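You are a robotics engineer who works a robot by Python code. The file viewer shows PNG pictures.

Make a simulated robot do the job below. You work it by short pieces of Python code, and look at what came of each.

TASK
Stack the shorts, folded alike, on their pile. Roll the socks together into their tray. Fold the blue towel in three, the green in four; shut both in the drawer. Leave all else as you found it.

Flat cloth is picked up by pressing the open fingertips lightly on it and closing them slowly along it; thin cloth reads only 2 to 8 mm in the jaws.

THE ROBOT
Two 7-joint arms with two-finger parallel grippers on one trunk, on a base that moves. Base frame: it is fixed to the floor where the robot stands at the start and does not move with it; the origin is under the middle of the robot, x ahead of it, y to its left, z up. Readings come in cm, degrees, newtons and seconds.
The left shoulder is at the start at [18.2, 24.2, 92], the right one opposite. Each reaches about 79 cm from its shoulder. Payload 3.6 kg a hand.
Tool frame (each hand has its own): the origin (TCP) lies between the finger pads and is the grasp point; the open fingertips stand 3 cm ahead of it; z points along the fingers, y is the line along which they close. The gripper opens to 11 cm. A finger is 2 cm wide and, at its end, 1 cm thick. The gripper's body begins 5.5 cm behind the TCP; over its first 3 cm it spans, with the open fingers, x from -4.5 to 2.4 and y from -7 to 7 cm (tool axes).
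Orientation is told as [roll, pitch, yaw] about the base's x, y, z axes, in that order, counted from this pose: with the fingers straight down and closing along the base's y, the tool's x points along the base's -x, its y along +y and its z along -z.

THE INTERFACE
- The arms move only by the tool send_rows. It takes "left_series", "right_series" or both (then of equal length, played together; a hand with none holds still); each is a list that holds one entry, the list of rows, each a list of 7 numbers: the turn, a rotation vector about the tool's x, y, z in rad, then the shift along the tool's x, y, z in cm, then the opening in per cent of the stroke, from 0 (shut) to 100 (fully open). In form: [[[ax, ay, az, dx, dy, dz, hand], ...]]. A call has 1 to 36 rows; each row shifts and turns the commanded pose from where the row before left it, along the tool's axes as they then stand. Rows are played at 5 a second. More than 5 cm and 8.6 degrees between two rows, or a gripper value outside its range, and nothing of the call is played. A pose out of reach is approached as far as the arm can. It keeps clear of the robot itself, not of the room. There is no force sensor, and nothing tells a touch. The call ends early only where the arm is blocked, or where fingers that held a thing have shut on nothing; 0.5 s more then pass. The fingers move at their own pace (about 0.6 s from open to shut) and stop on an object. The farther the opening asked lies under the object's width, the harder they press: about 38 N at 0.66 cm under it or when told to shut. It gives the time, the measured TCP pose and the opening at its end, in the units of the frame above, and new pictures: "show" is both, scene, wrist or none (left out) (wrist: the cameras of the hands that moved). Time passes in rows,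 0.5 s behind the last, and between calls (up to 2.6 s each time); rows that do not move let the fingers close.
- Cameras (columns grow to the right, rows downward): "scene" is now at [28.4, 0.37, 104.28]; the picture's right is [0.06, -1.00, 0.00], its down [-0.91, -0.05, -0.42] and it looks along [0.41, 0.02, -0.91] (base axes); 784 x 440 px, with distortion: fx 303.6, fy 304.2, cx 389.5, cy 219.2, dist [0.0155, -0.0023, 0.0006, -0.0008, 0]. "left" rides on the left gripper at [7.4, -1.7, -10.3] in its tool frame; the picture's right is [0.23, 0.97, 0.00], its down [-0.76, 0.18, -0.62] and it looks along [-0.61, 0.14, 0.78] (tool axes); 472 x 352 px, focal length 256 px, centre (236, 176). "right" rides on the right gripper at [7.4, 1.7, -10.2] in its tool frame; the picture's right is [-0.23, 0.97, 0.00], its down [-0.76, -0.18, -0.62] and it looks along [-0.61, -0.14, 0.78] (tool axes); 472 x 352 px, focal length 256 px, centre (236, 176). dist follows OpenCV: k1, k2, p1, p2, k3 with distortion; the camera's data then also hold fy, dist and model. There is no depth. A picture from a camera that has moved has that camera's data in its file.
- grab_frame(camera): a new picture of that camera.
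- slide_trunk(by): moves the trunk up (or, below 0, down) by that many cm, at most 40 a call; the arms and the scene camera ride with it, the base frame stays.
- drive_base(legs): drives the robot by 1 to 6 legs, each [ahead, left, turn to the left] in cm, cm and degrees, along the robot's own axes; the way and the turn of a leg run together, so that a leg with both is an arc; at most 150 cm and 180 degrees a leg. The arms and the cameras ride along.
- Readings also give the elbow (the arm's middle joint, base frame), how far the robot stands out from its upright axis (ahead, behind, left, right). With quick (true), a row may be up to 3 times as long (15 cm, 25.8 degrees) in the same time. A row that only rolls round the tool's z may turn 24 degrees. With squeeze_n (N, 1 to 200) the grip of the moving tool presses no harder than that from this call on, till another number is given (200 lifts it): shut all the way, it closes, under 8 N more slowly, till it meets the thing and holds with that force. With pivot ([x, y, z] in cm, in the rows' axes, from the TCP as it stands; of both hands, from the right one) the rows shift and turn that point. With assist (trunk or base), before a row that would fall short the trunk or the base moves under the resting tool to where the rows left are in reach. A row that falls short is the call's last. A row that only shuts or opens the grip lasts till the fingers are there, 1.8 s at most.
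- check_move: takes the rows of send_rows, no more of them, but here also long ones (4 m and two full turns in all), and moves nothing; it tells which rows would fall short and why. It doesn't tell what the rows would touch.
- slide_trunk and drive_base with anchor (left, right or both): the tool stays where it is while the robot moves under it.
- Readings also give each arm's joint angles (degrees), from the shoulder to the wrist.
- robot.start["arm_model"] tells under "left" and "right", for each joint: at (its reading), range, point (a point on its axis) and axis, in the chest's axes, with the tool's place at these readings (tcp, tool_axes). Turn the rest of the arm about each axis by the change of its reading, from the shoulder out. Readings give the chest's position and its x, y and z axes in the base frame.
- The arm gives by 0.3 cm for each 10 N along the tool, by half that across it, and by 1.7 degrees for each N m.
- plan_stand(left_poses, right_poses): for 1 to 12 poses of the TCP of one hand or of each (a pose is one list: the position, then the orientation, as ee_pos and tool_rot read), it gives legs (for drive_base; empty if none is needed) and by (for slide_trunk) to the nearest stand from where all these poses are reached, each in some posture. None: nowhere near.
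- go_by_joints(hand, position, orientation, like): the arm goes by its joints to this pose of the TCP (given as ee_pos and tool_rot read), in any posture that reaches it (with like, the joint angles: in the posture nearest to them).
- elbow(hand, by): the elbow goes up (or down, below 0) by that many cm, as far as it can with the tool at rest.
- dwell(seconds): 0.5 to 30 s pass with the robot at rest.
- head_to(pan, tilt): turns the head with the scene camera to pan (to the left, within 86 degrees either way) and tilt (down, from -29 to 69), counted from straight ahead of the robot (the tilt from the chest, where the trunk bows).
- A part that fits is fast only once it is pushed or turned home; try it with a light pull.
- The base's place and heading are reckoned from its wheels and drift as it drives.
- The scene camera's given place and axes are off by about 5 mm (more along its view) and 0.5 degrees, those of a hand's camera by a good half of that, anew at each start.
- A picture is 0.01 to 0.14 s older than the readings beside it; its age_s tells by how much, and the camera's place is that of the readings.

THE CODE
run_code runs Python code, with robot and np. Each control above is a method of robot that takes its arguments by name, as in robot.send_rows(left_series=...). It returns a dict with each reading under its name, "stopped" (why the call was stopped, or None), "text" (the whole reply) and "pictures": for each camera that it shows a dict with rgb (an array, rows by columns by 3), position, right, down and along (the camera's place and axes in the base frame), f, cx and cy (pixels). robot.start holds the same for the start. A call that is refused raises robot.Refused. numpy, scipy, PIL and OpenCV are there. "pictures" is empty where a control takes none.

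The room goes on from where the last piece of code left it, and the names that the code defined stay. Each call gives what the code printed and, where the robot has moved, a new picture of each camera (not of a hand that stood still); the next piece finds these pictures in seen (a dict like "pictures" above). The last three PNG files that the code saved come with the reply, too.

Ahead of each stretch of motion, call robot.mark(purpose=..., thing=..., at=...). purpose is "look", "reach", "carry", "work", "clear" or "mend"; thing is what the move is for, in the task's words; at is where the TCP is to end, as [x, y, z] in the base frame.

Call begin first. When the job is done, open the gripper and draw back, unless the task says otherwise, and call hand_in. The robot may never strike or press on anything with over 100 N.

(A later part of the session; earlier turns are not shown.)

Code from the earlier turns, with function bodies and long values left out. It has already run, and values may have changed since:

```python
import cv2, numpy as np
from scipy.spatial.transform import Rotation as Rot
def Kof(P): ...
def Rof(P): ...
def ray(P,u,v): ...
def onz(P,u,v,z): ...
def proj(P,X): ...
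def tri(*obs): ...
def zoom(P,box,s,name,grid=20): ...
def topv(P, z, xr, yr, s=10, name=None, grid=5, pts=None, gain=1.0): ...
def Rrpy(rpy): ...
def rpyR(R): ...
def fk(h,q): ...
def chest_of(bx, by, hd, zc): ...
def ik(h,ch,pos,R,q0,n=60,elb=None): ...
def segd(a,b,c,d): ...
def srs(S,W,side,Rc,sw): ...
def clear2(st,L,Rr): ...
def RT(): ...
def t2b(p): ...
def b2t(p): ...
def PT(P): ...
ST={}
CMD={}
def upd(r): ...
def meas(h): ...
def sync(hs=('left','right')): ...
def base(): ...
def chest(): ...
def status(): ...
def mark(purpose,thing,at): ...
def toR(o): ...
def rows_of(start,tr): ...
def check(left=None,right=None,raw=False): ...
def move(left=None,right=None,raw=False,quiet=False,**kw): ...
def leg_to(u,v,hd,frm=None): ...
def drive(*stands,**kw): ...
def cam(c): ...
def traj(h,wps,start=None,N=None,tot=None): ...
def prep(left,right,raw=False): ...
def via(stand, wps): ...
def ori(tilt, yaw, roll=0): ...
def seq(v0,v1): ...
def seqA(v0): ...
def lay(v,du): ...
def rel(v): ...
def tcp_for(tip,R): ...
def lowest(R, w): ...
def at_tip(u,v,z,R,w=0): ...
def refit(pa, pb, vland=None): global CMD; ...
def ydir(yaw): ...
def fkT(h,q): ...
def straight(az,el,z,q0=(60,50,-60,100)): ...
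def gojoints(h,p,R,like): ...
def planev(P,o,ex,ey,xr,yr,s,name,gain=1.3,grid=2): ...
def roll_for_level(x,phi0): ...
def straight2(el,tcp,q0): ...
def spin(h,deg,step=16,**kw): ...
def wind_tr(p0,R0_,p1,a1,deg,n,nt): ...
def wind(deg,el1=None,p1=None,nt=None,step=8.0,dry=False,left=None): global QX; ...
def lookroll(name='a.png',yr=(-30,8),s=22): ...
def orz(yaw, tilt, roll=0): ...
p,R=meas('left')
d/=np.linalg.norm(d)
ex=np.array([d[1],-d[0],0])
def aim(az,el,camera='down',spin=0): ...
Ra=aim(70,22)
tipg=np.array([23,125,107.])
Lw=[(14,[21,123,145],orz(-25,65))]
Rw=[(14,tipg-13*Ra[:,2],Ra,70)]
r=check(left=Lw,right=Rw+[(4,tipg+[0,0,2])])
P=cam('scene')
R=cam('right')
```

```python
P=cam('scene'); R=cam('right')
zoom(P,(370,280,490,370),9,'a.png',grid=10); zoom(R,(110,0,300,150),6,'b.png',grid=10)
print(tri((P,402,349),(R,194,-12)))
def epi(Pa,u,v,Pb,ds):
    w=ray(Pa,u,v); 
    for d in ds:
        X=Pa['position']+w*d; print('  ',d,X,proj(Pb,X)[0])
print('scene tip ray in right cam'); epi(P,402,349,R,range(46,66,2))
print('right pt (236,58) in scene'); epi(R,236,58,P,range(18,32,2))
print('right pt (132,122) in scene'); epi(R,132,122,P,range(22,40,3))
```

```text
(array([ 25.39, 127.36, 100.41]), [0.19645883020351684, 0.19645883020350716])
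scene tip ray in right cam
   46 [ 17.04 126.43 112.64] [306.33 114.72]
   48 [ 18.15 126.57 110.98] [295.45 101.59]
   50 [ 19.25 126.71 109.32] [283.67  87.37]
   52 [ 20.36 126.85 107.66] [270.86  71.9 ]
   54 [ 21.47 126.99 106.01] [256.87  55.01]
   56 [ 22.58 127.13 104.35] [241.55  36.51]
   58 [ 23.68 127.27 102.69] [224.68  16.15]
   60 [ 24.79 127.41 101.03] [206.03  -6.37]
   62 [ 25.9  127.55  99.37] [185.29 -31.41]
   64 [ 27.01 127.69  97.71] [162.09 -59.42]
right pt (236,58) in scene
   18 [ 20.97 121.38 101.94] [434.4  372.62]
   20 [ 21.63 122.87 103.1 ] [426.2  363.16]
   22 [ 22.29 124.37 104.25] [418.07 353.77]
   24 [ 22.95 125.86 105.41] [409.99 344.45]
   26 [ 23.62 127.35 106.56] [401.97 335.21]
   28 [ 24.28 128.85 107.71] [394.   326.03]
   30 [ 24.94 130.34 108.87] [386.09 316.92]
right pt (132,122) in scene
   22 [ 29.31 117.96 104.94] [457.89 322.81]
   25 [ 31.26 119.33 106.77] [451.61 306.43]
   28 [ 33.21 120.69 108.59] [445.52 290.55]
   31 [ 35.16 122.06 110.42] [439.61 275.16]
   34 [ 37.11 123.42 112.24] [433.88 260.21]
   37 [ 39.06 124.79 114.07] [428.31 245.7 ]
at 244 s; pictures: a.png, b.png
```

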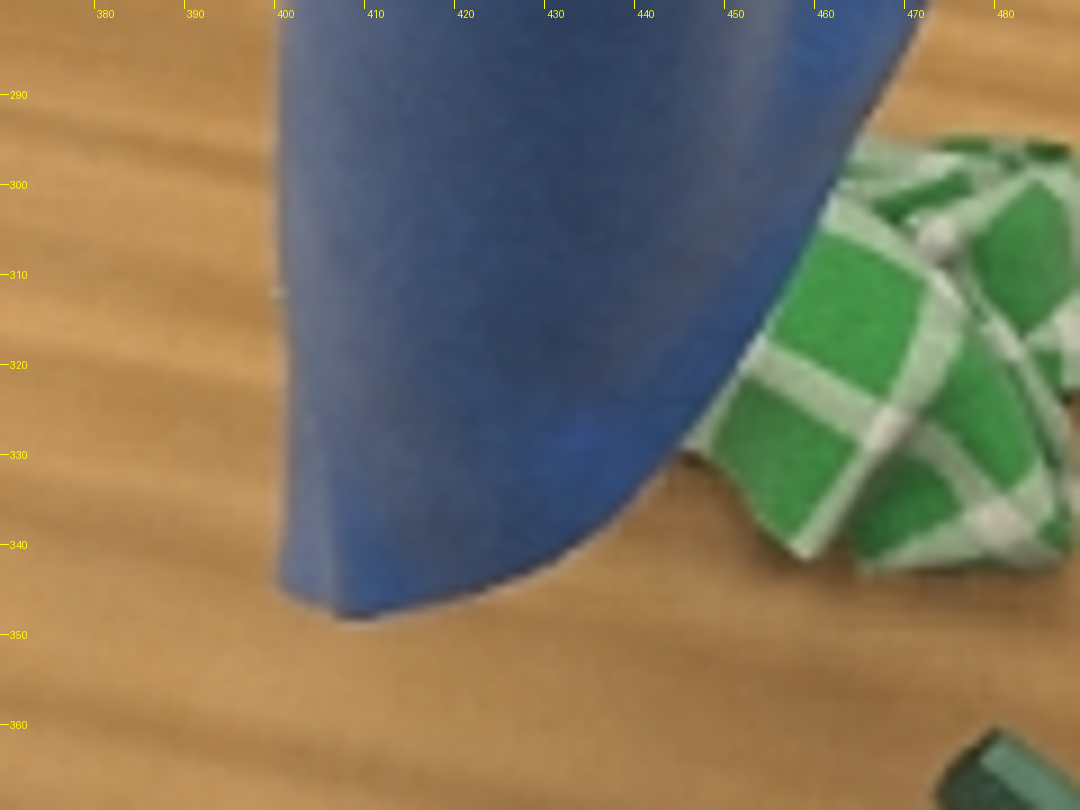

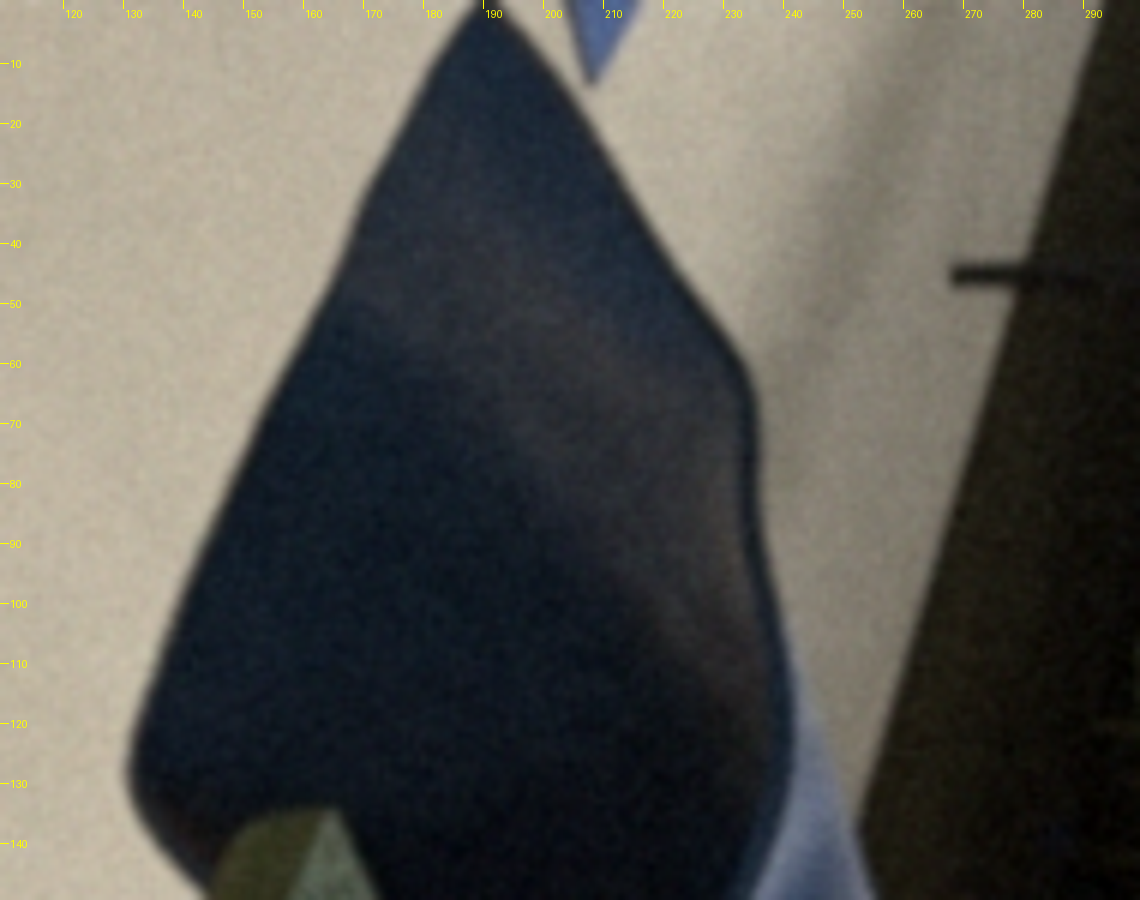

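```python
P=cam('scene'); R=cam('right')
zoom(P,(370,280,490,370),9,'a.png',grid=10); zoom(R,(110,0,300,150),6,'b.png',grid=10)
T0,e=tri((P,400.5,345),(R,191,-1)); print(T0,e)
T1,e=tri((P,407.5,348),(R,234,62)); print(T1,e); e1=(T1-T0)/np.linalg.norm(T1-T0)
w=ray(R,152,72)
for d in np.arange(20,34,1.):
    X=R['position']+w*d; e2=(X-T0)/np.linalg.norm(X-T0); print(d,X,round(float(np.degrees(np.arccos(e1@e2)))),np.cross(e1,e2),proj(P,X)[0])
```

```text
[ 25.86 127.58 101.11] [0.3937599191634246, 0.3937599191634021]
[ 22.74 125.87 105.35] [0.5124040415455545, 0.5124040415455531]
20.0 [ 26.83 120.18 102.06] 71 [0.71 0.17 0.59] [443.36 342.49]
21.0 [ 27.42 120.8  102.59] 71 [0.67 0.28 0.6 ] [440.39 337.27]
22.0 [ 28.01 121.41 103.12] 71 [0.6  0.41 0.61] [437.45 332.11]
23.0 [ 28.6  122.02 103.64] 72 [0.52 0.53 0.59] [434.54 327.01]
24.0 [ 29.19 122.63 104.17] 73 [0.42 0.64 0.57] [431.66 321.97]
25.0 [ 29.78 123.24 104.69] 74 [0.32 0.73 0.53] [428.82 316.99]
26.0 [ 30.37 123.86 105.22] 76 [0.22 0.81 0.49] [426.   312.06]
27.0 [ 30.96 124.47 105.74] 77 [0.13 0.86 0.44] [423.22 307.18]
28.0 [ 31.55 125.08 106.27] 79 [0.04 0.9  0.39] [420.47 302.36]
29.0 [ 32.15 125.69 106.79] 81 [-0.04  0.92  0.35] [417.75 297.59]
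30.0 [ 32.74 126.3  107.32] 82 [-0.1   0.94  0.3 ] [415.05 292.87]
31.0 [ 33.33 126.92 107.84] 83 [-0.16  0.94  0.27] [412.38 288.2 ]
32.0 [ 33.92 127.53 108.37] 84 [-0.2   0.95  0.23] [409.75 283.58]
33.0 [ 34.51 128.14 108.89] 85 [-0.24  0.95  0.2 ] [407.13 279.01]
at 245 s; pictures: a.png, b.png
```

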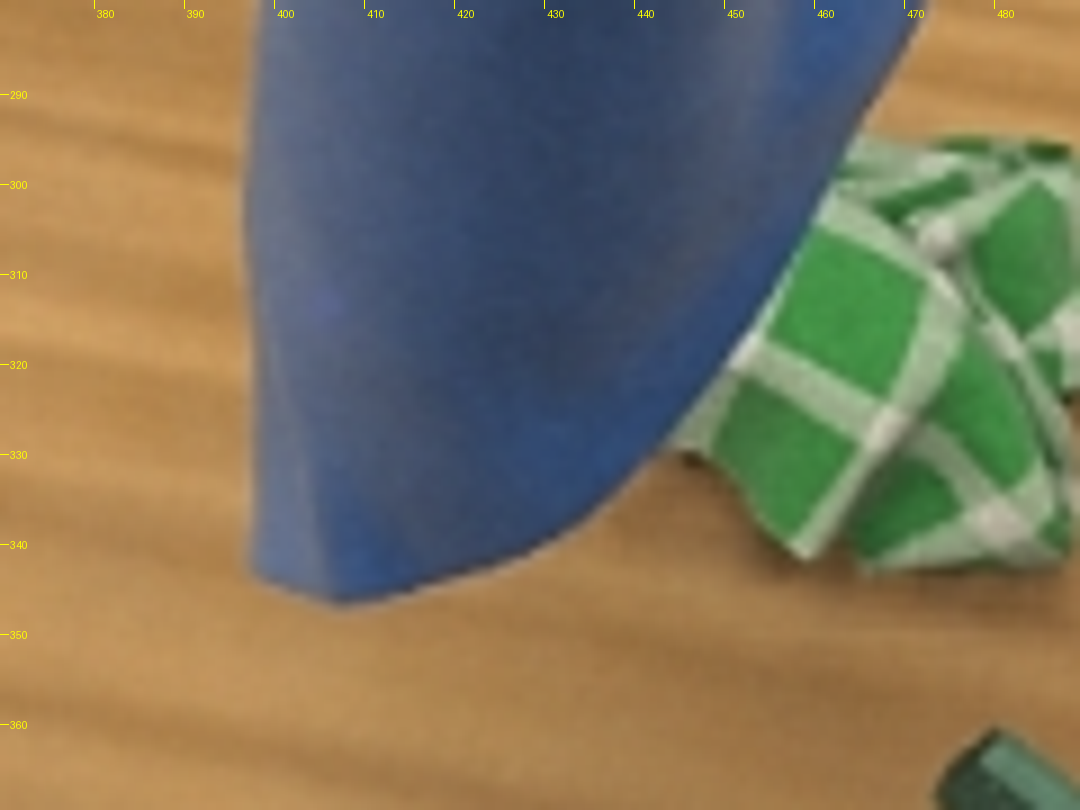

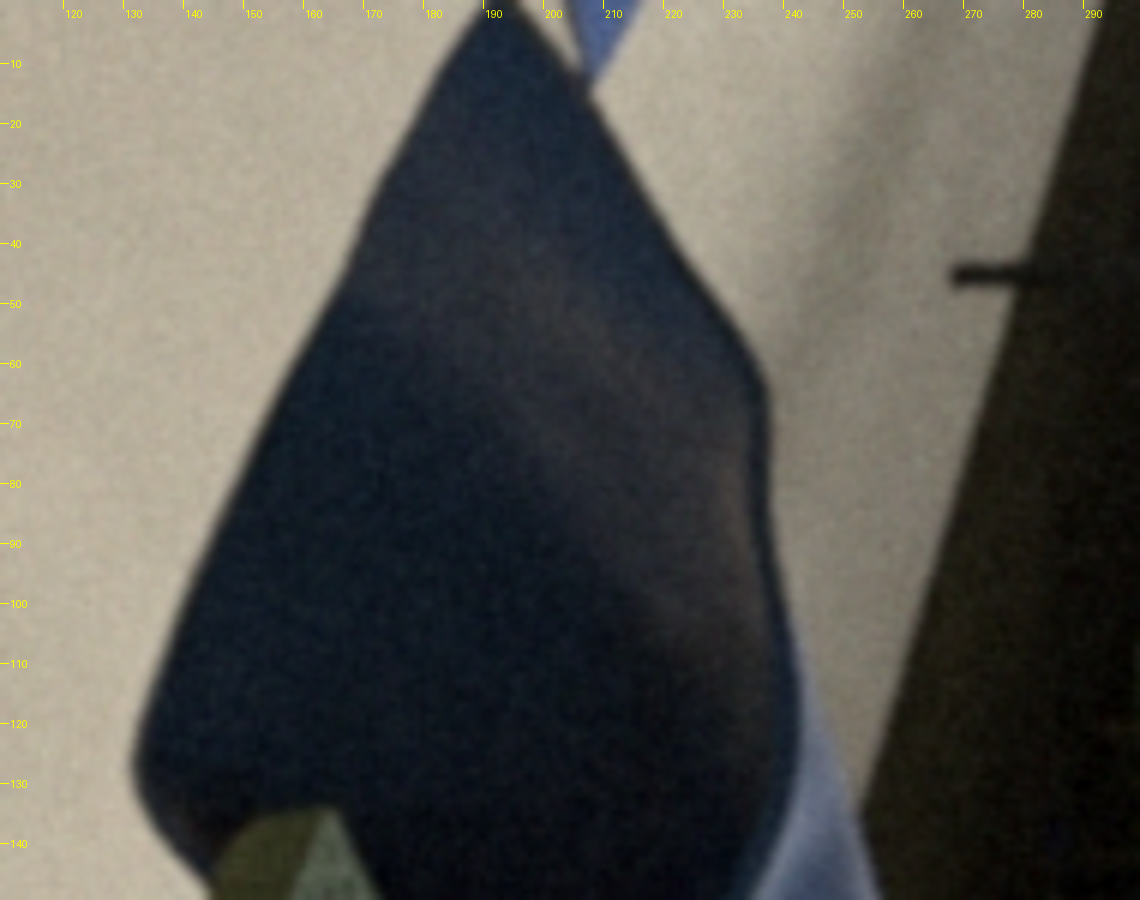

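```python
def aimn(az,el,n,camera='down'):
    R_=aim(az,el,camera); a=R_[:,2]; y=np.array(n,float)-a*(np.array(n)@a); y/=np.linalg.norm(y)
    if y@R_[:,1]<0: y=-y
    return np.stack([np.cross(y,a),y,a],1)
T0=np.array([26.1,127.9,101.0]); n=np.array([0,0.93,0.36])
for az,el in [(8,30),(20,28),(28,25)]:
    Rg=aimn(az,el,n); g=T0+1.9*e1+0.5*Rg[:,2]; print(az,el,g)
    check(right=[(9,g-8*Rg[:,2],Rg,75),(4,g)])
```

```text
8 30 [ 25.46 127.37 102.71]
right rows 13 max step 2.74 max turn 6.4
every row is in reach
20 28 [ 25.44 127.46 102.69]
right rows 13 max step 2.67 max turn 5.2
every row is in reach
28 25 [ 25.43 127.53 102.67]
right rows 13 max step 2.6 max turn 4.4
every row is in reach
at 245 s; pictures: scene
```

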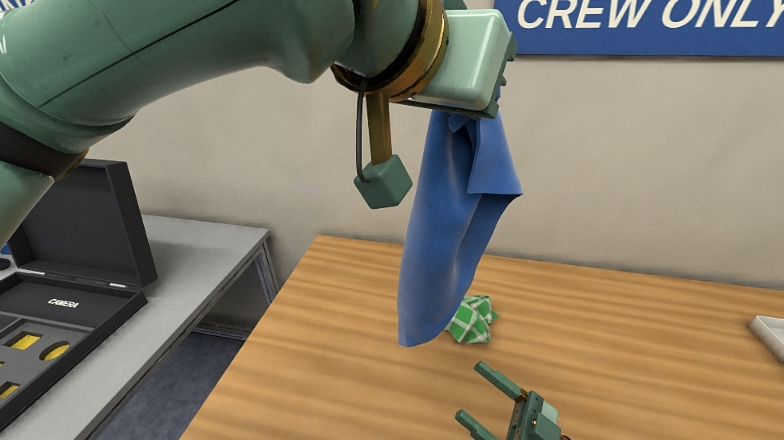

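```python
Rg=aimn(12,27,n); g=T0+1.9*e1+0.5*Rg[:,2]
move(right=[(9,g-[7.8,1.7,2.0],Rg,75),(4,g)])
P=cam('scene'); zoom(P,(340,280,500,420),7,'a.png',grid=10)
```

```text
t 249.8 stopped None base [-20.78 121.26   2.96] chest z 133.4
  left [ 20.97 123.01 145.07] [  0.1  -65.2  -25.04] grip 1.01 err [-0.03  0.01  0.07] q [111.1, 24.2, -66.4, 121.7, 91.4, -103.6, 102.8]
  right [ 25.61 127.38 102.77] [ 154.    -59.4  -138.64] grip 8.32 err [ 0.15 -0.03  0.09] q [13.4, -5.1, -49.1, 66.4, 30.6, 64.8, -51.8]
at 250 s; pictures: scene, right, a.png
```

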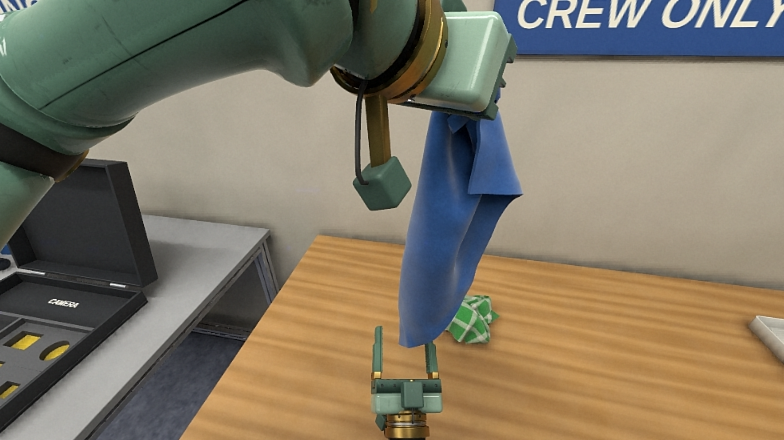

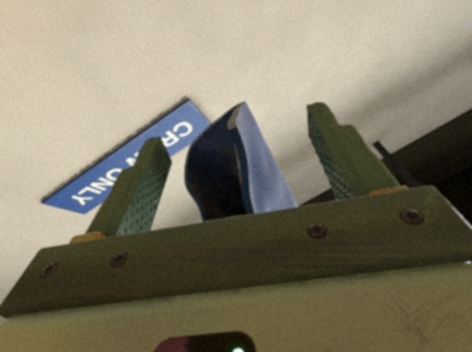

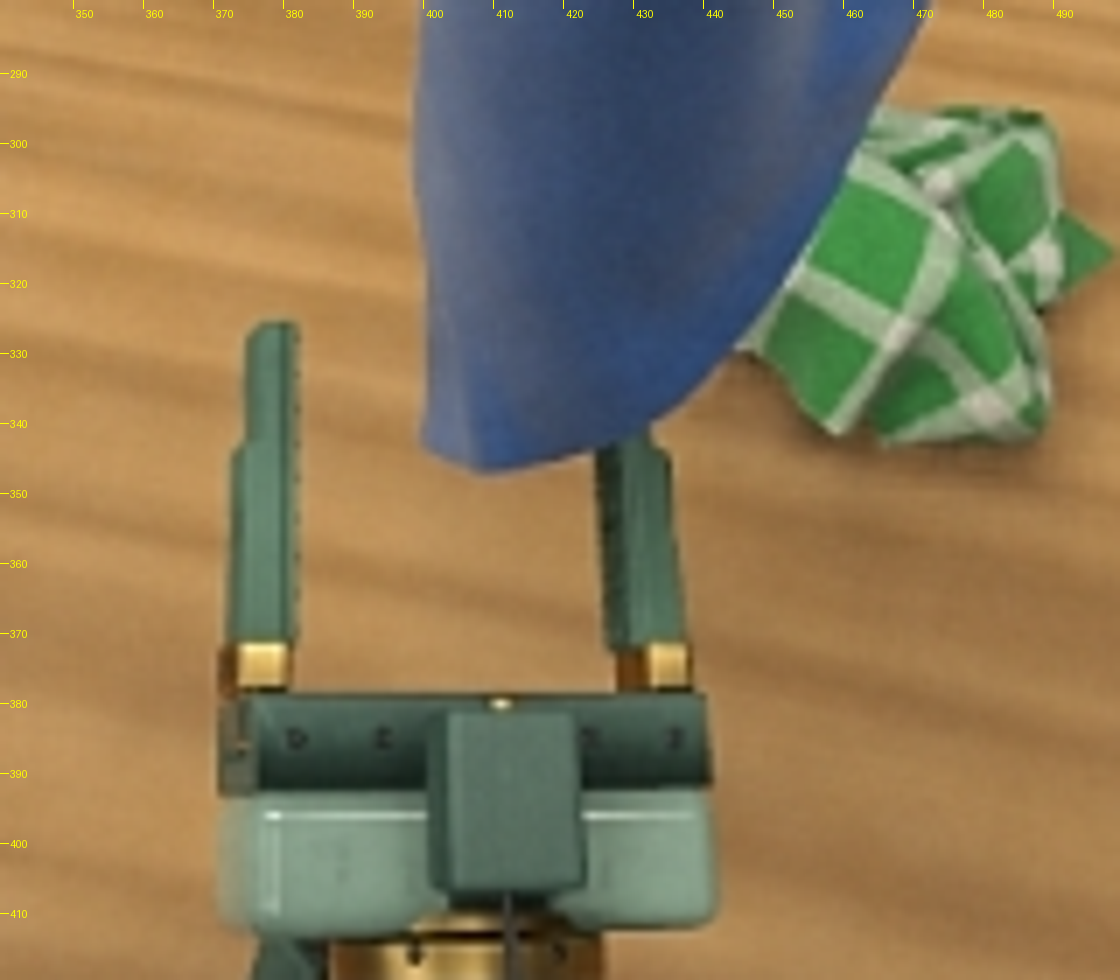

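```python
R=cam('right'); T0,e=tri((P,400.5,343),(R,245,102)); p,Rm=meas('right'); print(T0,e,'in tool',Rm.T@(T0-p))
loc=Rm.T@(T0-p); g2=CMD['right'][0]+Rm@np.array([loc[0]-1.7,loc[1],loc[2]+0.4]); print(g2-p)
if np.linalg.norm(g2-p)<2.5: move(right=[(2,g2,None,55),(4,g2+0.01,None,0),(1,None)])
```

```text
[ 26.46 128.74 100.23] [0.7709735313355319, 0.7709735313355538] in tool [ 2.97  0.43 -0.17]
[ 0.4   0.89 -0.98]
t 252.9 stopped None base [-20.78 121.26   2.96] chest z 133.41
  left [ 20.96 123.01 145.07] [  0.1  -65.2  -25.04] grip 1.01 err [-0.04  0.01  0.07] q [111.1, 24.2, -66.4, 121.7, 91.4, -103.6, 102.8]
  right [ 26.09 128.23 101.86] [ 154.1   -59.6  -138.64] grip 0.29 err [ 0.06 -0.05  0.06] q [18.0, -4.9, -55.3, 60.9, 35.3, 70.7, -54.5]
at 253 s; pictures: scene, right
```

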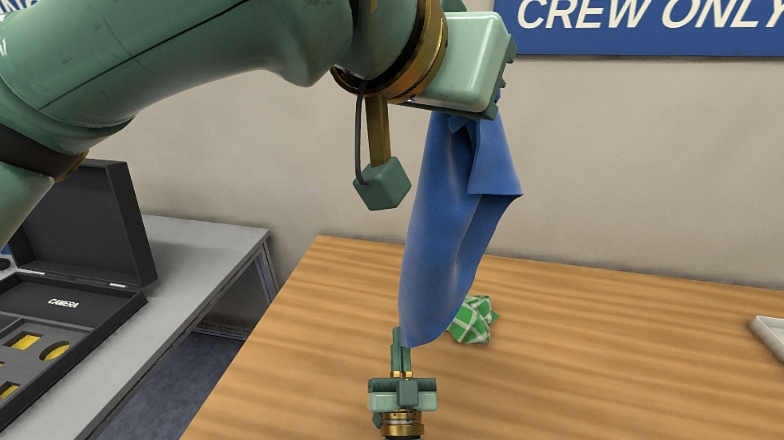

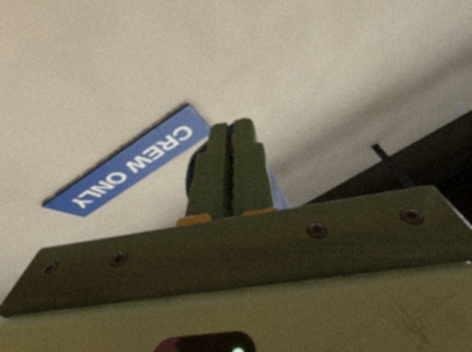

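```python
Rw=[(9,[25,112,116],aim(25,5,'down',-90)),(10,[24,110,139],aim(55,-35,'up'))]
Lw=[(9,[21,134,134],orz(-35,60)),(10,[21,128,116],orz(-55,60))]
r=check(left=Lw,right=Rw)
```

```text
left rows 26 max step 1.86 max turn 1.5
right rows 26 max step 2.09 max turn 8.4
every row is in reach
at 253 s; pictures: scene
```

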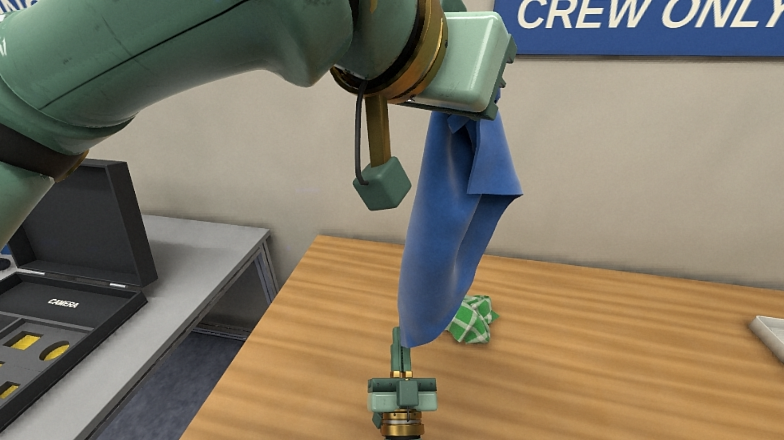

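```python
mark('work','blue towel',[24,110,139])
move(left=Lw+[(3,[20.5,129,115],None,60),(5,[16,138,112],orz(-65,65),70)],right=Rw+[(8,None)])
P=cam('scene'); zoom(P,(380,30,680,420),3,'a.png')
```

```text
t 261.8 stopped None base [-20.78 121.26   2.96] chest z 133.35
  left [ 15.99 137.89 112.1 ] [  0.   -64.8  -64.84] grip 7.7 err [-0.01 -0.11  0.1 ] q [52.5, 72.0, -73.3, 129.5, 102.2, -21.7, -27.6]
  right [ 23.9  109.96 139.09] [   0.3    55.1  -125.04] grip 0.25 err [-0.1  -0.04  0.09] q [77.2, 44.3, -33.6, 120.7, 115.1, -99.3, -131.6]
at 262 s; pictures: scene, right, left, a.png
```

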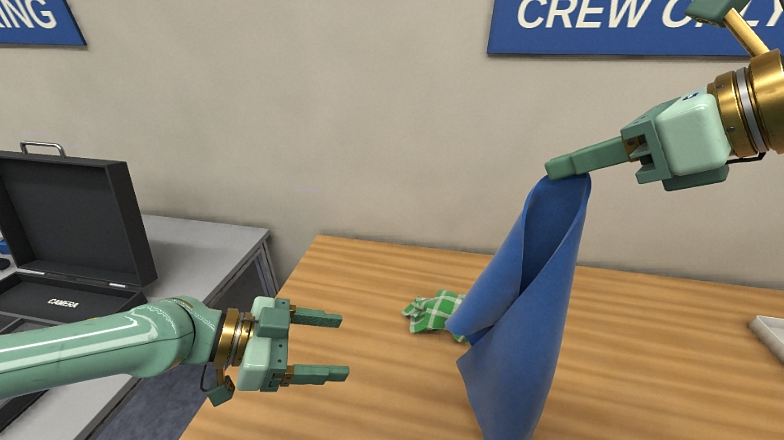

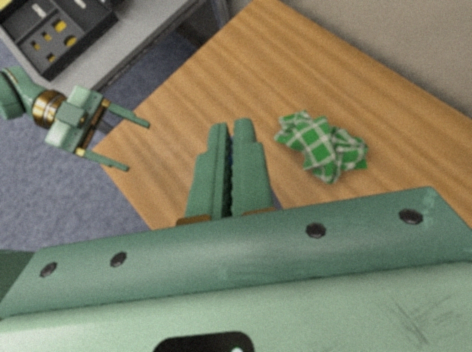

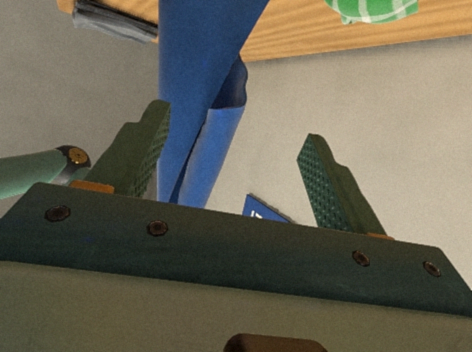

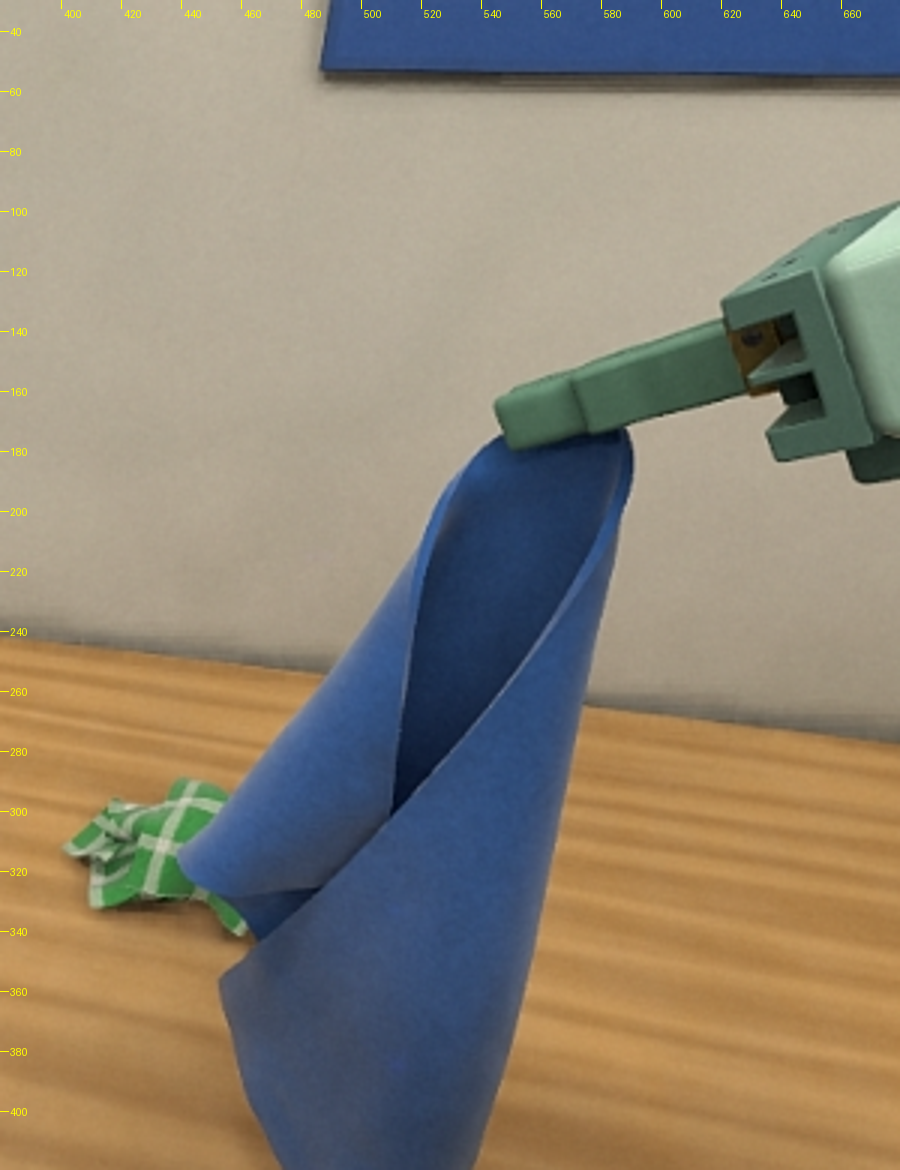

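```python
mark('look','blue towel',CMD['left'][0])
r=upd(robot.head_to(pan=-3,tilt=48)); P=cam('scene'); L=cam('left')
zoom(P,(330,50,560,400),3,'a.png'); zoom(L,(100,0,340,240),4,'b.png')
```

```text
at 264 s; pictures: scene, a.png, b.png
```

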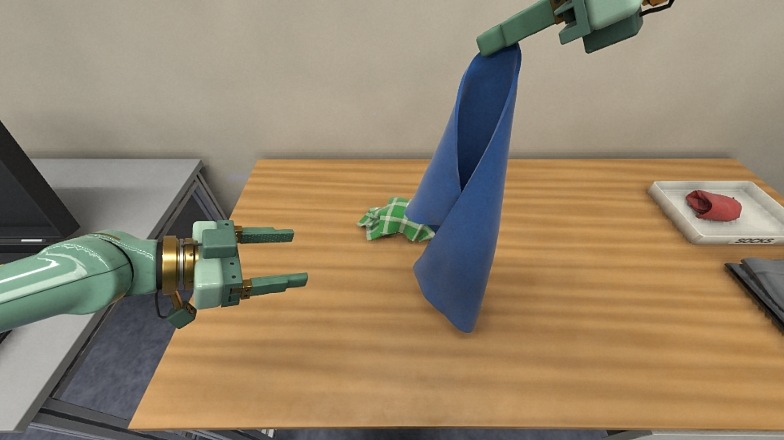

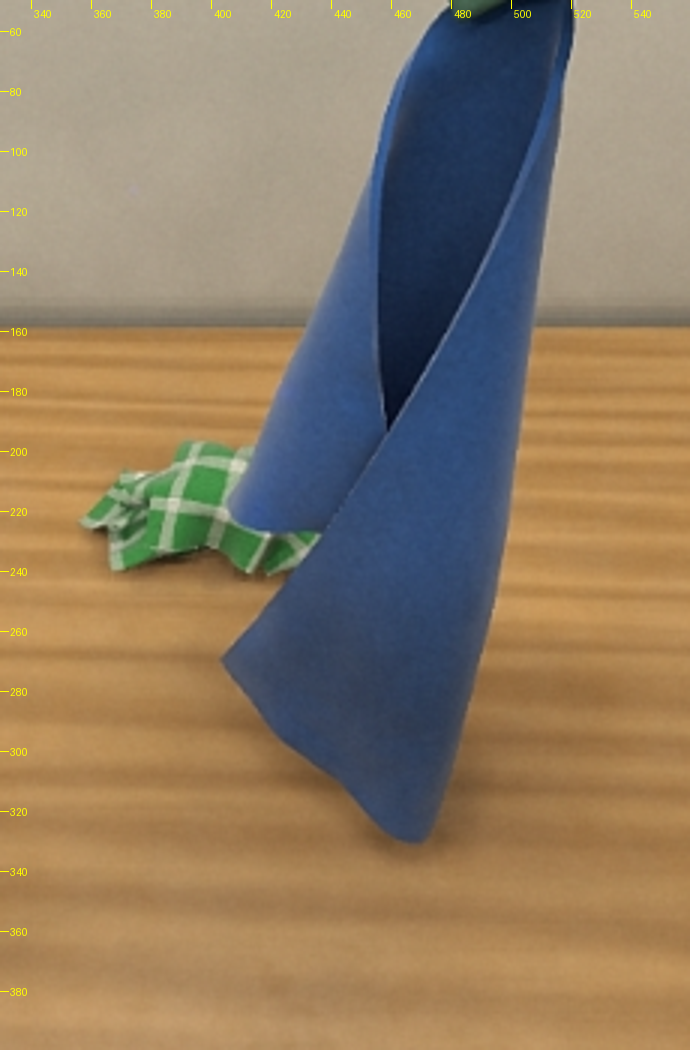

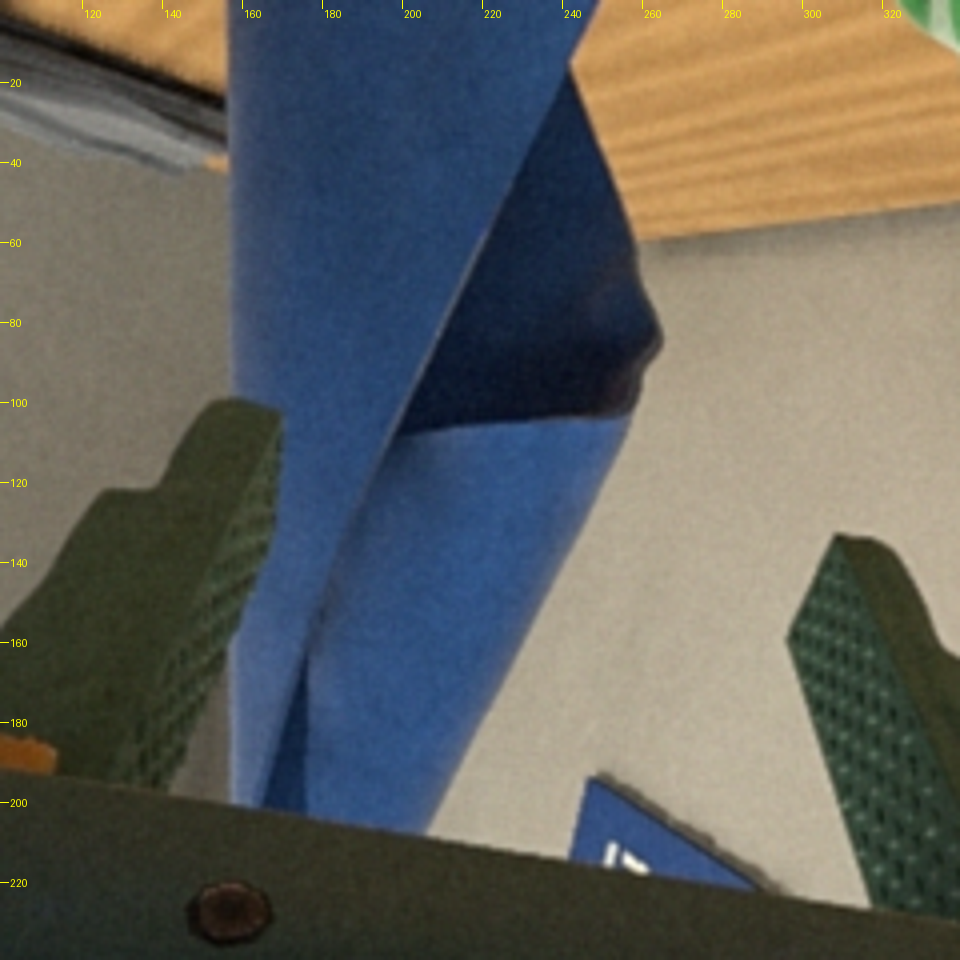

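```python
def ray_line(Pa,u,v,Pb,p1,p2):
    n=np.cross(ray(Pb,*p1),ray(Pb,*p2)); w=ray(Pa,u,v); o=Pa['position']; t=((Pb['position']-o)@n)/(w@n); return o+w*t
B=ray_line(P,403,269,L,(214,70),(249,0)); A=meas('right')[0]; print('B',B,np.linalg.norm(B-A))
for uv in [(420,247),(440,222),(459,193)]: print(ray_line(P,*uv,L,(190,125),(249,0)))
print('bulge',tri((P,406,218),(L,258,103)))
for z in (92,95,98): print(z,onz(P,470,331,z),onz(P,421,294,z))
def bluemask(P):
    im=np.asarray(P['rgb']).astype(float); return (im[...,2]>im[...,0]*1.25+5)&(im[...,2]>im[...,1]*1.1)
for i in range(3):
    Q=cam('scene'); m=bluemask(Q)[245:300,380:470]; ys,xs=np.nonzero(m); k=xs.argmin(); print(xs[k]+380,ys[k]+245)
```

```text
B [ 26.54 118.56  92.53] 47.42792259986152
[ 24.31 115.85 103.41]
[ 22.67 113.43 112.23]
[ 20.85 112.04 120.22]
bulge (array([ 29.18, 118.65, 106.81]), [0.6059299502546275, 0.6059299502546156])
92 [ 13.31 106.35  92.  ] [ 20.91 115.02  92.  ]
95 [ 12.11 107.15  95.  ] [ 19.3  115.36  95.  ]
98 [ 10.91 107.96  98.  ] [ 17.69 115.7   98.  ]
408 266
409 264
409 264
at 267 s; pictures: none, as the robot has not moved
```

```python
Rw=[(9,[22,109,149],aim(75,-30,'up'))]
Lw=[(9,[20,135,106],aim(-85,-3,'down'),75)]
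r=check(left=Lw,right=Rw)
if 'every row' in r['text']:
    mark('reach','blue towel',[22,121,106]); move(left=Lw,right=Rw)
```

```text
left rows 9 max step 0.87 max turn 3.3
right rows 9 max step 1.14 max turn 2.3
every row is in reach
t 270.2 stopped None base [-20.78 121.26   2.96] chest z 133.42
  left [ 20.   134.91 106.06] [ -0.   -87.3  -84.84] grip 8.32 err [-0.   -0.09  0.06] q [28.7, 44.0, -47.0, 92.2, 158.1, -63.3, -80.3]
  right [ 21.86 109.   149.13] [   0.7    60.1  -104.54] grip 0.25 err [-0.14 -0.    0.13] q [88.1, 39.5, -28.1, 103.1, 139.9, -106.4, -147.8]
at 270 s; pictures: scene, right, left
```

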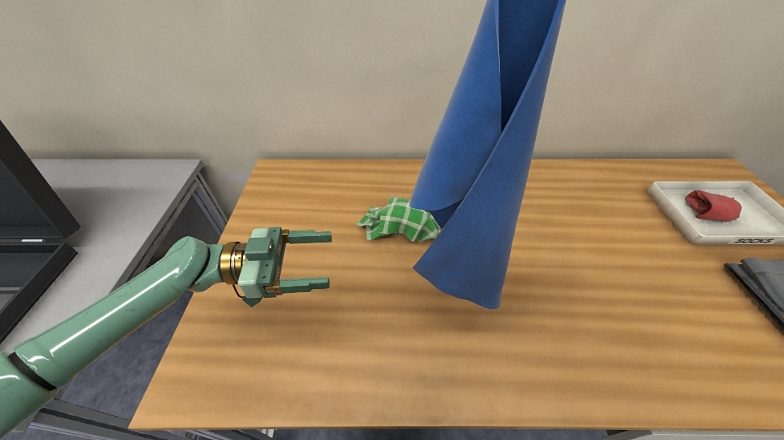

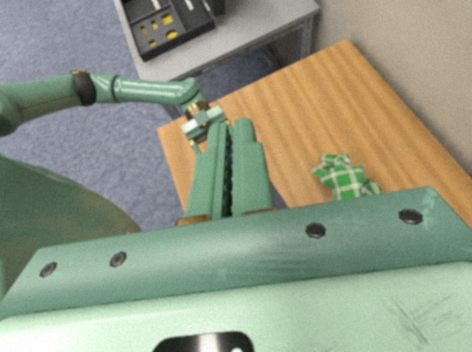

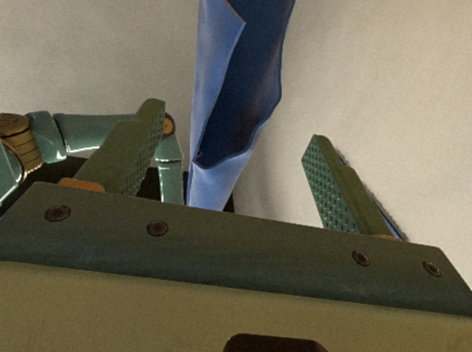

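```python
P=cam('scene'); L=cam('left')
zoom(P,(380,140,560,320),5,'a.png'); zoom(L,(150,0,330,180),5,'b.png')
def corner_px(P,box,d):
    m=bluemask(P)[box[1]:box[3],box[0]:box[2]]; ys,xs=np.nonzero(m); k=(xs*d[0]+ys*d[1]).argmax(); return xs[k]+box[0],ys[k]+box[1]
print(corner_px(P,(380,245,470,300),(-1,0)))
B,e=tri((P,413,268),(L,245,23)); print(B,e,np.linalg.norm(B-meas('right')[0]))
```

```text
(np.int64(414), np.int64(263))
[ 21.38 117.17 101.22] [0.1400433285500665, 0.14004332855007923] 48.607660015547125
at 272 s; pictures: a.png, b.png
```

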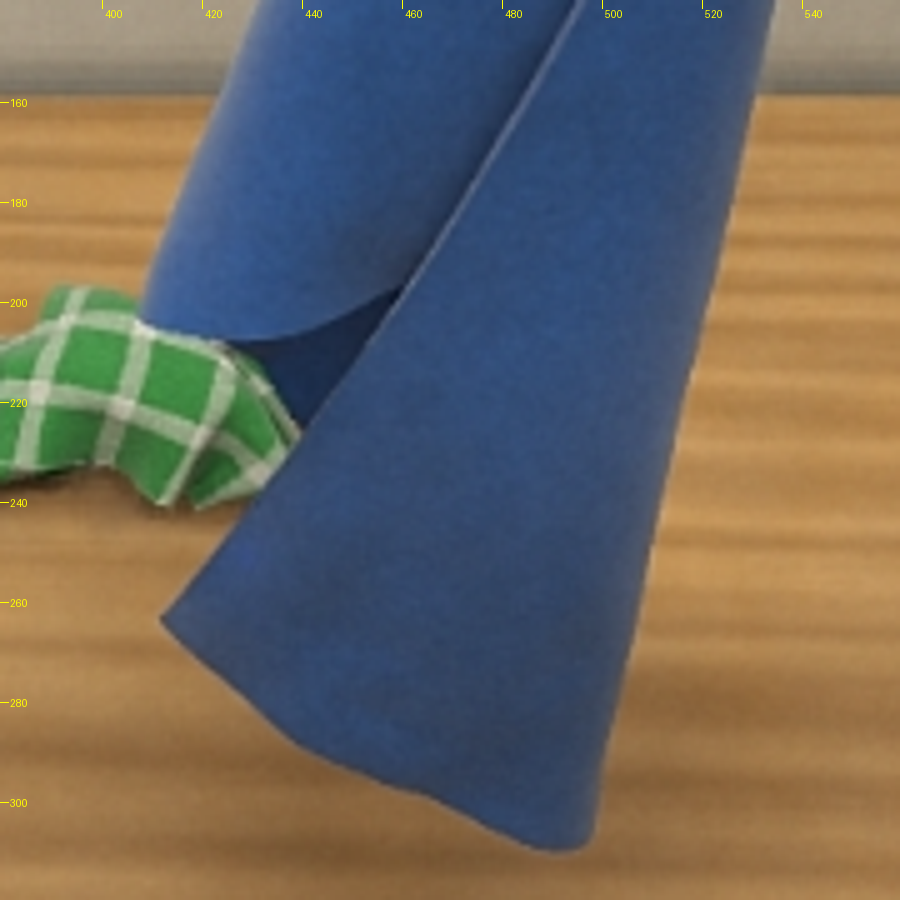

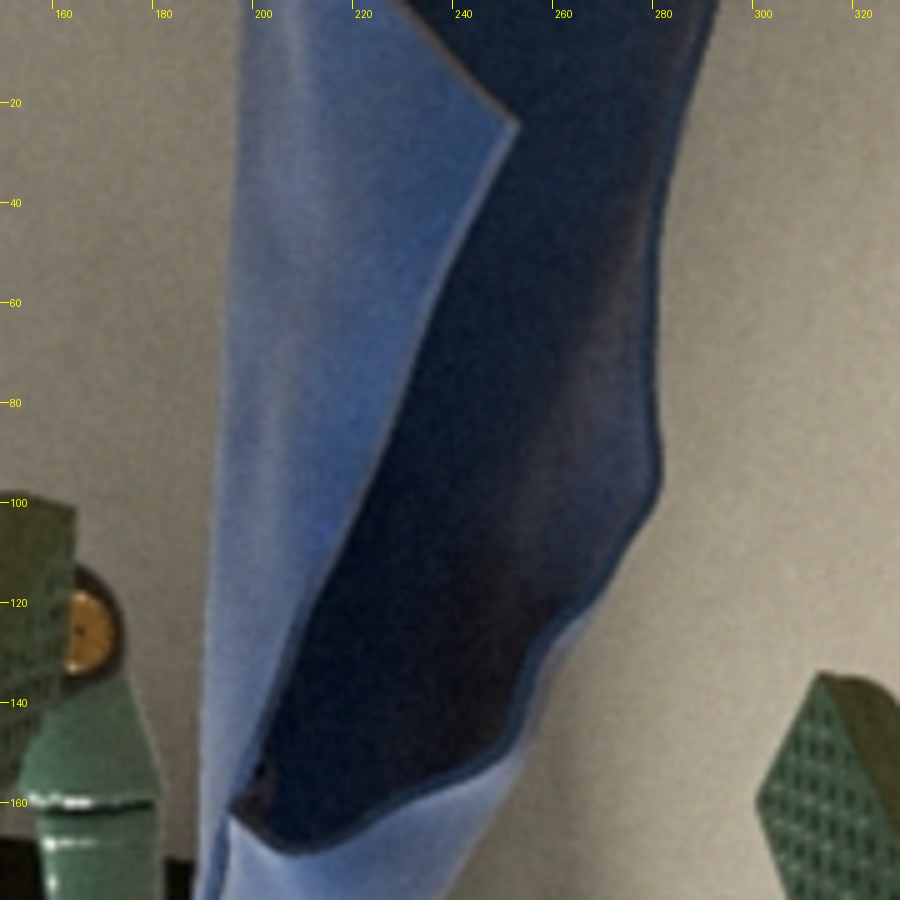

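```python
res=[]
for un,uf in ((12,37),(14,39)):
  for hd in range(-60,1,10):
    for zc in (118,123,128,133):
      for bu in (-17,-21):
        for bv in range(0,70,3):
            st=(bu,bv,hd,zc); m=[]
            for v,z,rl in [(2,85,0),(17,99,0),(33,86,-15),(48,85,0),(33,100,0),(18,87,15)]:
                m.append(clear2(st,([uf,v,z],Rrpy([rl,0,0])),([un,v,z],Rrpy([rl,0,0]))))
                if m[-1]<-50: break
            res.append((min(m),un,st,np.round(m,0)))
res.sort(key=lambda x:-x[0]); [print(x) for x in res[:10]];
```

```text
(np.float64(-0.715382306575), 12, (-17, 30, -30, 118), array([12.,  8.,  3., -1.,  1., 12.]))
(np.float64(-2.216359370692979), 14, (-17, 39, -50, 118), array([12., 12.,  4., -2.,  2., 12.]))
(np.float64(-2.3029676952024616), 12, (-17, 45, -60, 118), array([12., 12.,  3., -2.,  2., 12.]))
(np.float64(-2.5350172849263757), 12, (-17, 36, -50, 123), array([12., 12.,  4., -3.,  1., 12.]))
(np.float64(-2.632974762954479), 14, (-17, 33, -40, 118), array([12., 11.,  4., -3.,  1., 12.]))
(np.float64(-2.703424207932997), 12, (-17, 39, -50, 118), array([12., 12.,  2., -3.,  0., 12.]))
(np.float64(-2.807054199879264), 12, (-17, 33, -40, 118), array([12.,  9.,  2., -3., -0., 12.]))
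(np.float64(-3.635499952976989), 12, (-17, 39, -60, 123), array([12., 12.,  3., -4.,  0., 12.]))
(np.float64(-4.04471889971974), 14, (-17, 42, -60, 118), array([12., 12.,  2., -4.,  2., 12.]))
(np.float64(-4.228609775872322), 12, (-17, 42, -60, 118), array([12., 12.,  2., -4.,  0., 12.]))
at 272 s; pictures: none, as the robot has not moved
```

```python
P=cam('scene'); L=cam('left'); print(corner_px(P,(380,245,470,300),(-1,0))); zoom(L,(150,0,330,180),4,'b.png')
B=np.array([21.7,117.2,101.2])
for az,el in [(-110,-12),(-100,-12),(-95,-15),(-90,-15)]:
    Rg=aim(az,el,'down'); g=B+[-0.5,-0.5,1.9]+0.3*Rg[:,2]; print(az,el)
    check(left=[(4,g-8*Rg[:,2]*[1,1,0.3],Rg,80),(4,g)])
```

```text
(np.int64(414), np.int64(263))
-110 -12
left rows 8 max step 3.65 max turn 6.6
every row is in reach
-100 -12
left rows 8 max step 3.3 max turn 4.4
every row is in reach
-95 -15
left rows 8 max step 3.22 max turn 3.9
every row is in reach
-90 -15
left rows 8 max step 3.15 max turn 3.2
every row is in reach
at 272 s; pictures: scene, b.png
```

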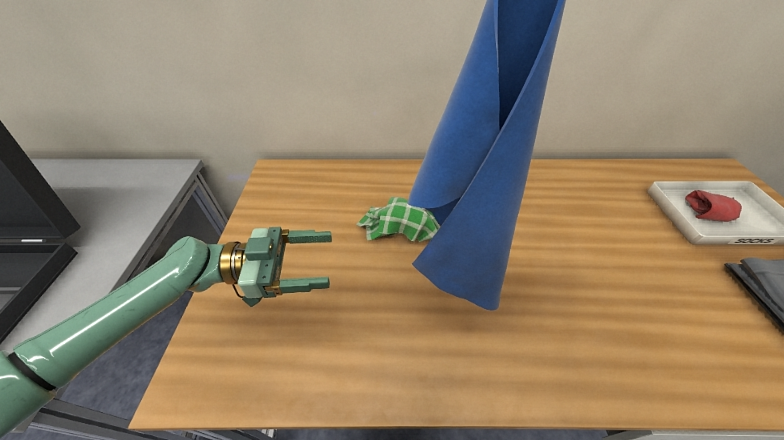

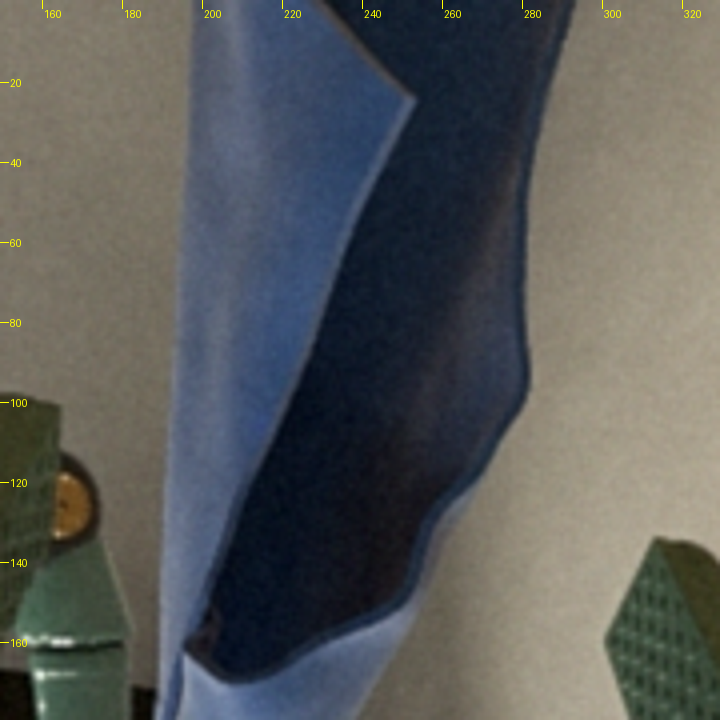

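```python
B,e=tri((P,412,263),(L,253,24)); print(B,e)
Rg=aim(-110,-12,'down'); g=B+[-0.6,-0.4,1.7]+0.1*Rg[:,2]
mark('reach','blue towel',g)
move(left=[(4,g-8*Rg[:,2]*[1,1,0.3],Rg,70),(4,g,None,55)])
P=cam('scene'); L=cam('left'); zoom(P,(340,200,500,320),7,'a.png')
```

```text
[ 22.28 117.28 101.21] [0.024387336571854296, 0.024387336571852204]
t 274.4 stopped None base [-20.78 121.26   2.96] chest z 133.38
  left [ 21.67 116.68 102.97] [   0.4   -78.1  -109.94] grip 6.01 err [ 0.02 -0.12  0.08] q [44.5, 9.0, -52.6, 62.3, 141.2, -87.5, -65.0]
  right [ 21.86 108.96 149.12] [   0.7    60.   -104.34] grip 0.25 err [-0.14 -0.04  0.12] q [88.2, 39.4, -28.1, 102.9, 140.2, -106.6, -147.9]
at 275 s; pictures: scene, left, a.png
```

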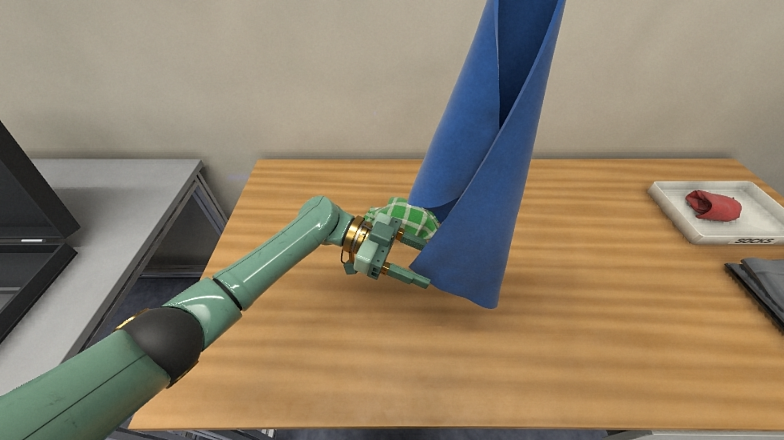

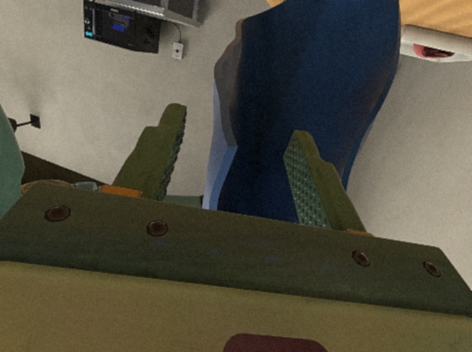

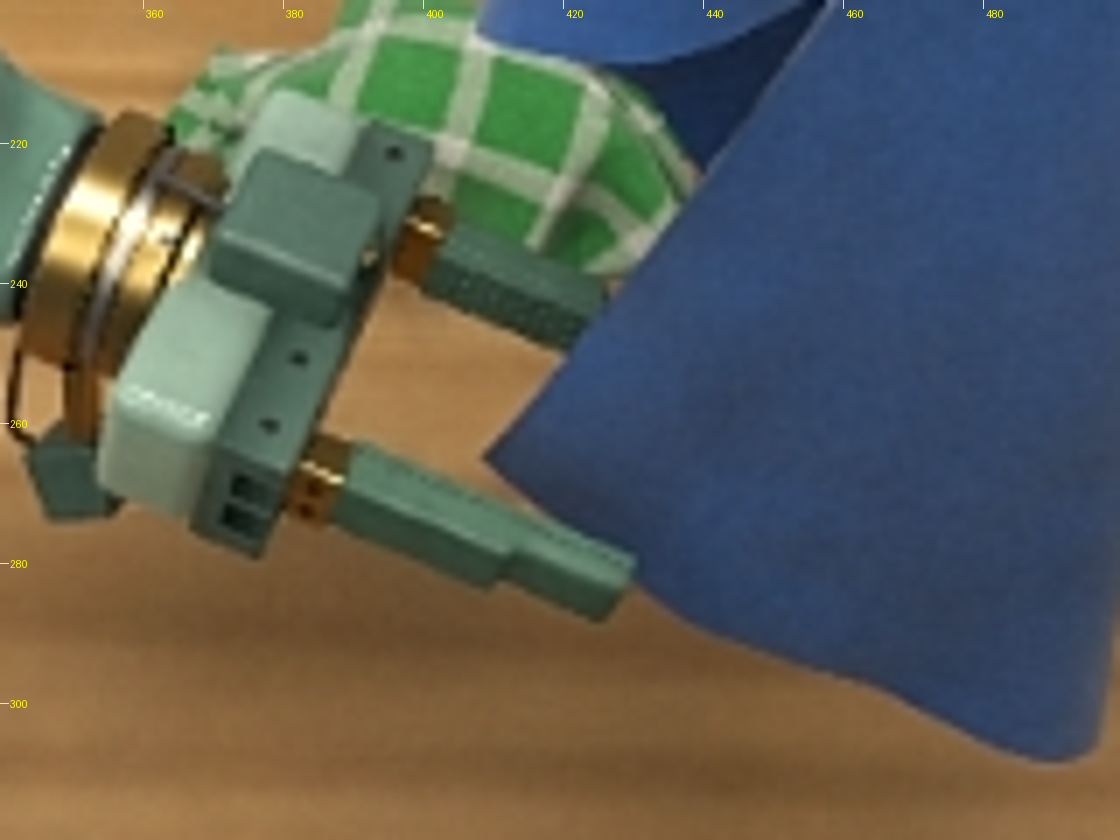

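```python
move(left=[(3,g+0.01,None,0),(2,None)])
Lw=[(10,[24,134,112],aim(-95,-45,'down')),(12,[26,143,121],ori(0,-90))]
Rw=[(7,[23,106,143],Rrpy([0,35,-150])),(7,[25,101,131],Rrpy([0,10,-210])),(8,[26,98.5,121],ori(0,-270))]
r=check(left=Lw,right=Rw)
if 'every row' in r['text'] and ST['left_grip_width']>0.15:
    mark('work','blue towel',[26,143,121]); move(left=Lw,right=Rw)
```

```text
t 277.2 stopped None base [-20.78 121.26   2.96] chest z 133.38
  left [ 21.7  116.69 102.97] [  -0.1   -78.1  -109.54] grip 0.29 err [ 0.04 -0.11  0.07] q [44.5, 8.9, -52.6, 62.1, 141.3, -87.7, -64.9]
  right [ 21.86 108.98 149.12] [   0.7    60.   -104.34] grip 0.25 err [-0.14 -0.02  0.12] q [88.2, 39.4, -28.1, 102.9, 140.2, -106.6, -147.9]
left rows 25 max step 2.08 max turn 3.3
right rows 25 max step 1.86 max turn 8.1
every row is in reach
t 282.9 stopped None base [-20.78 121.26   2.96] chest z 133.38
  left [ 25.96 143.   121.06] [ -0.1    0.2  -89.64] grip 0.29 err [-0.04  0.    0.06] q [95.3, 38.4, -81.3, 95.0, 136.6, -124.9, 8.1]
  right [ 25.93  98.47 121.17] [-0.2   0.   89.86] grip 0.25 err [-0.07 -0.03  0.17] q [113.3, 49.3, -104.8, 102.6, 136.9, -106.8, -1.5]
at 283 s; pictures: scene, right, left
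```

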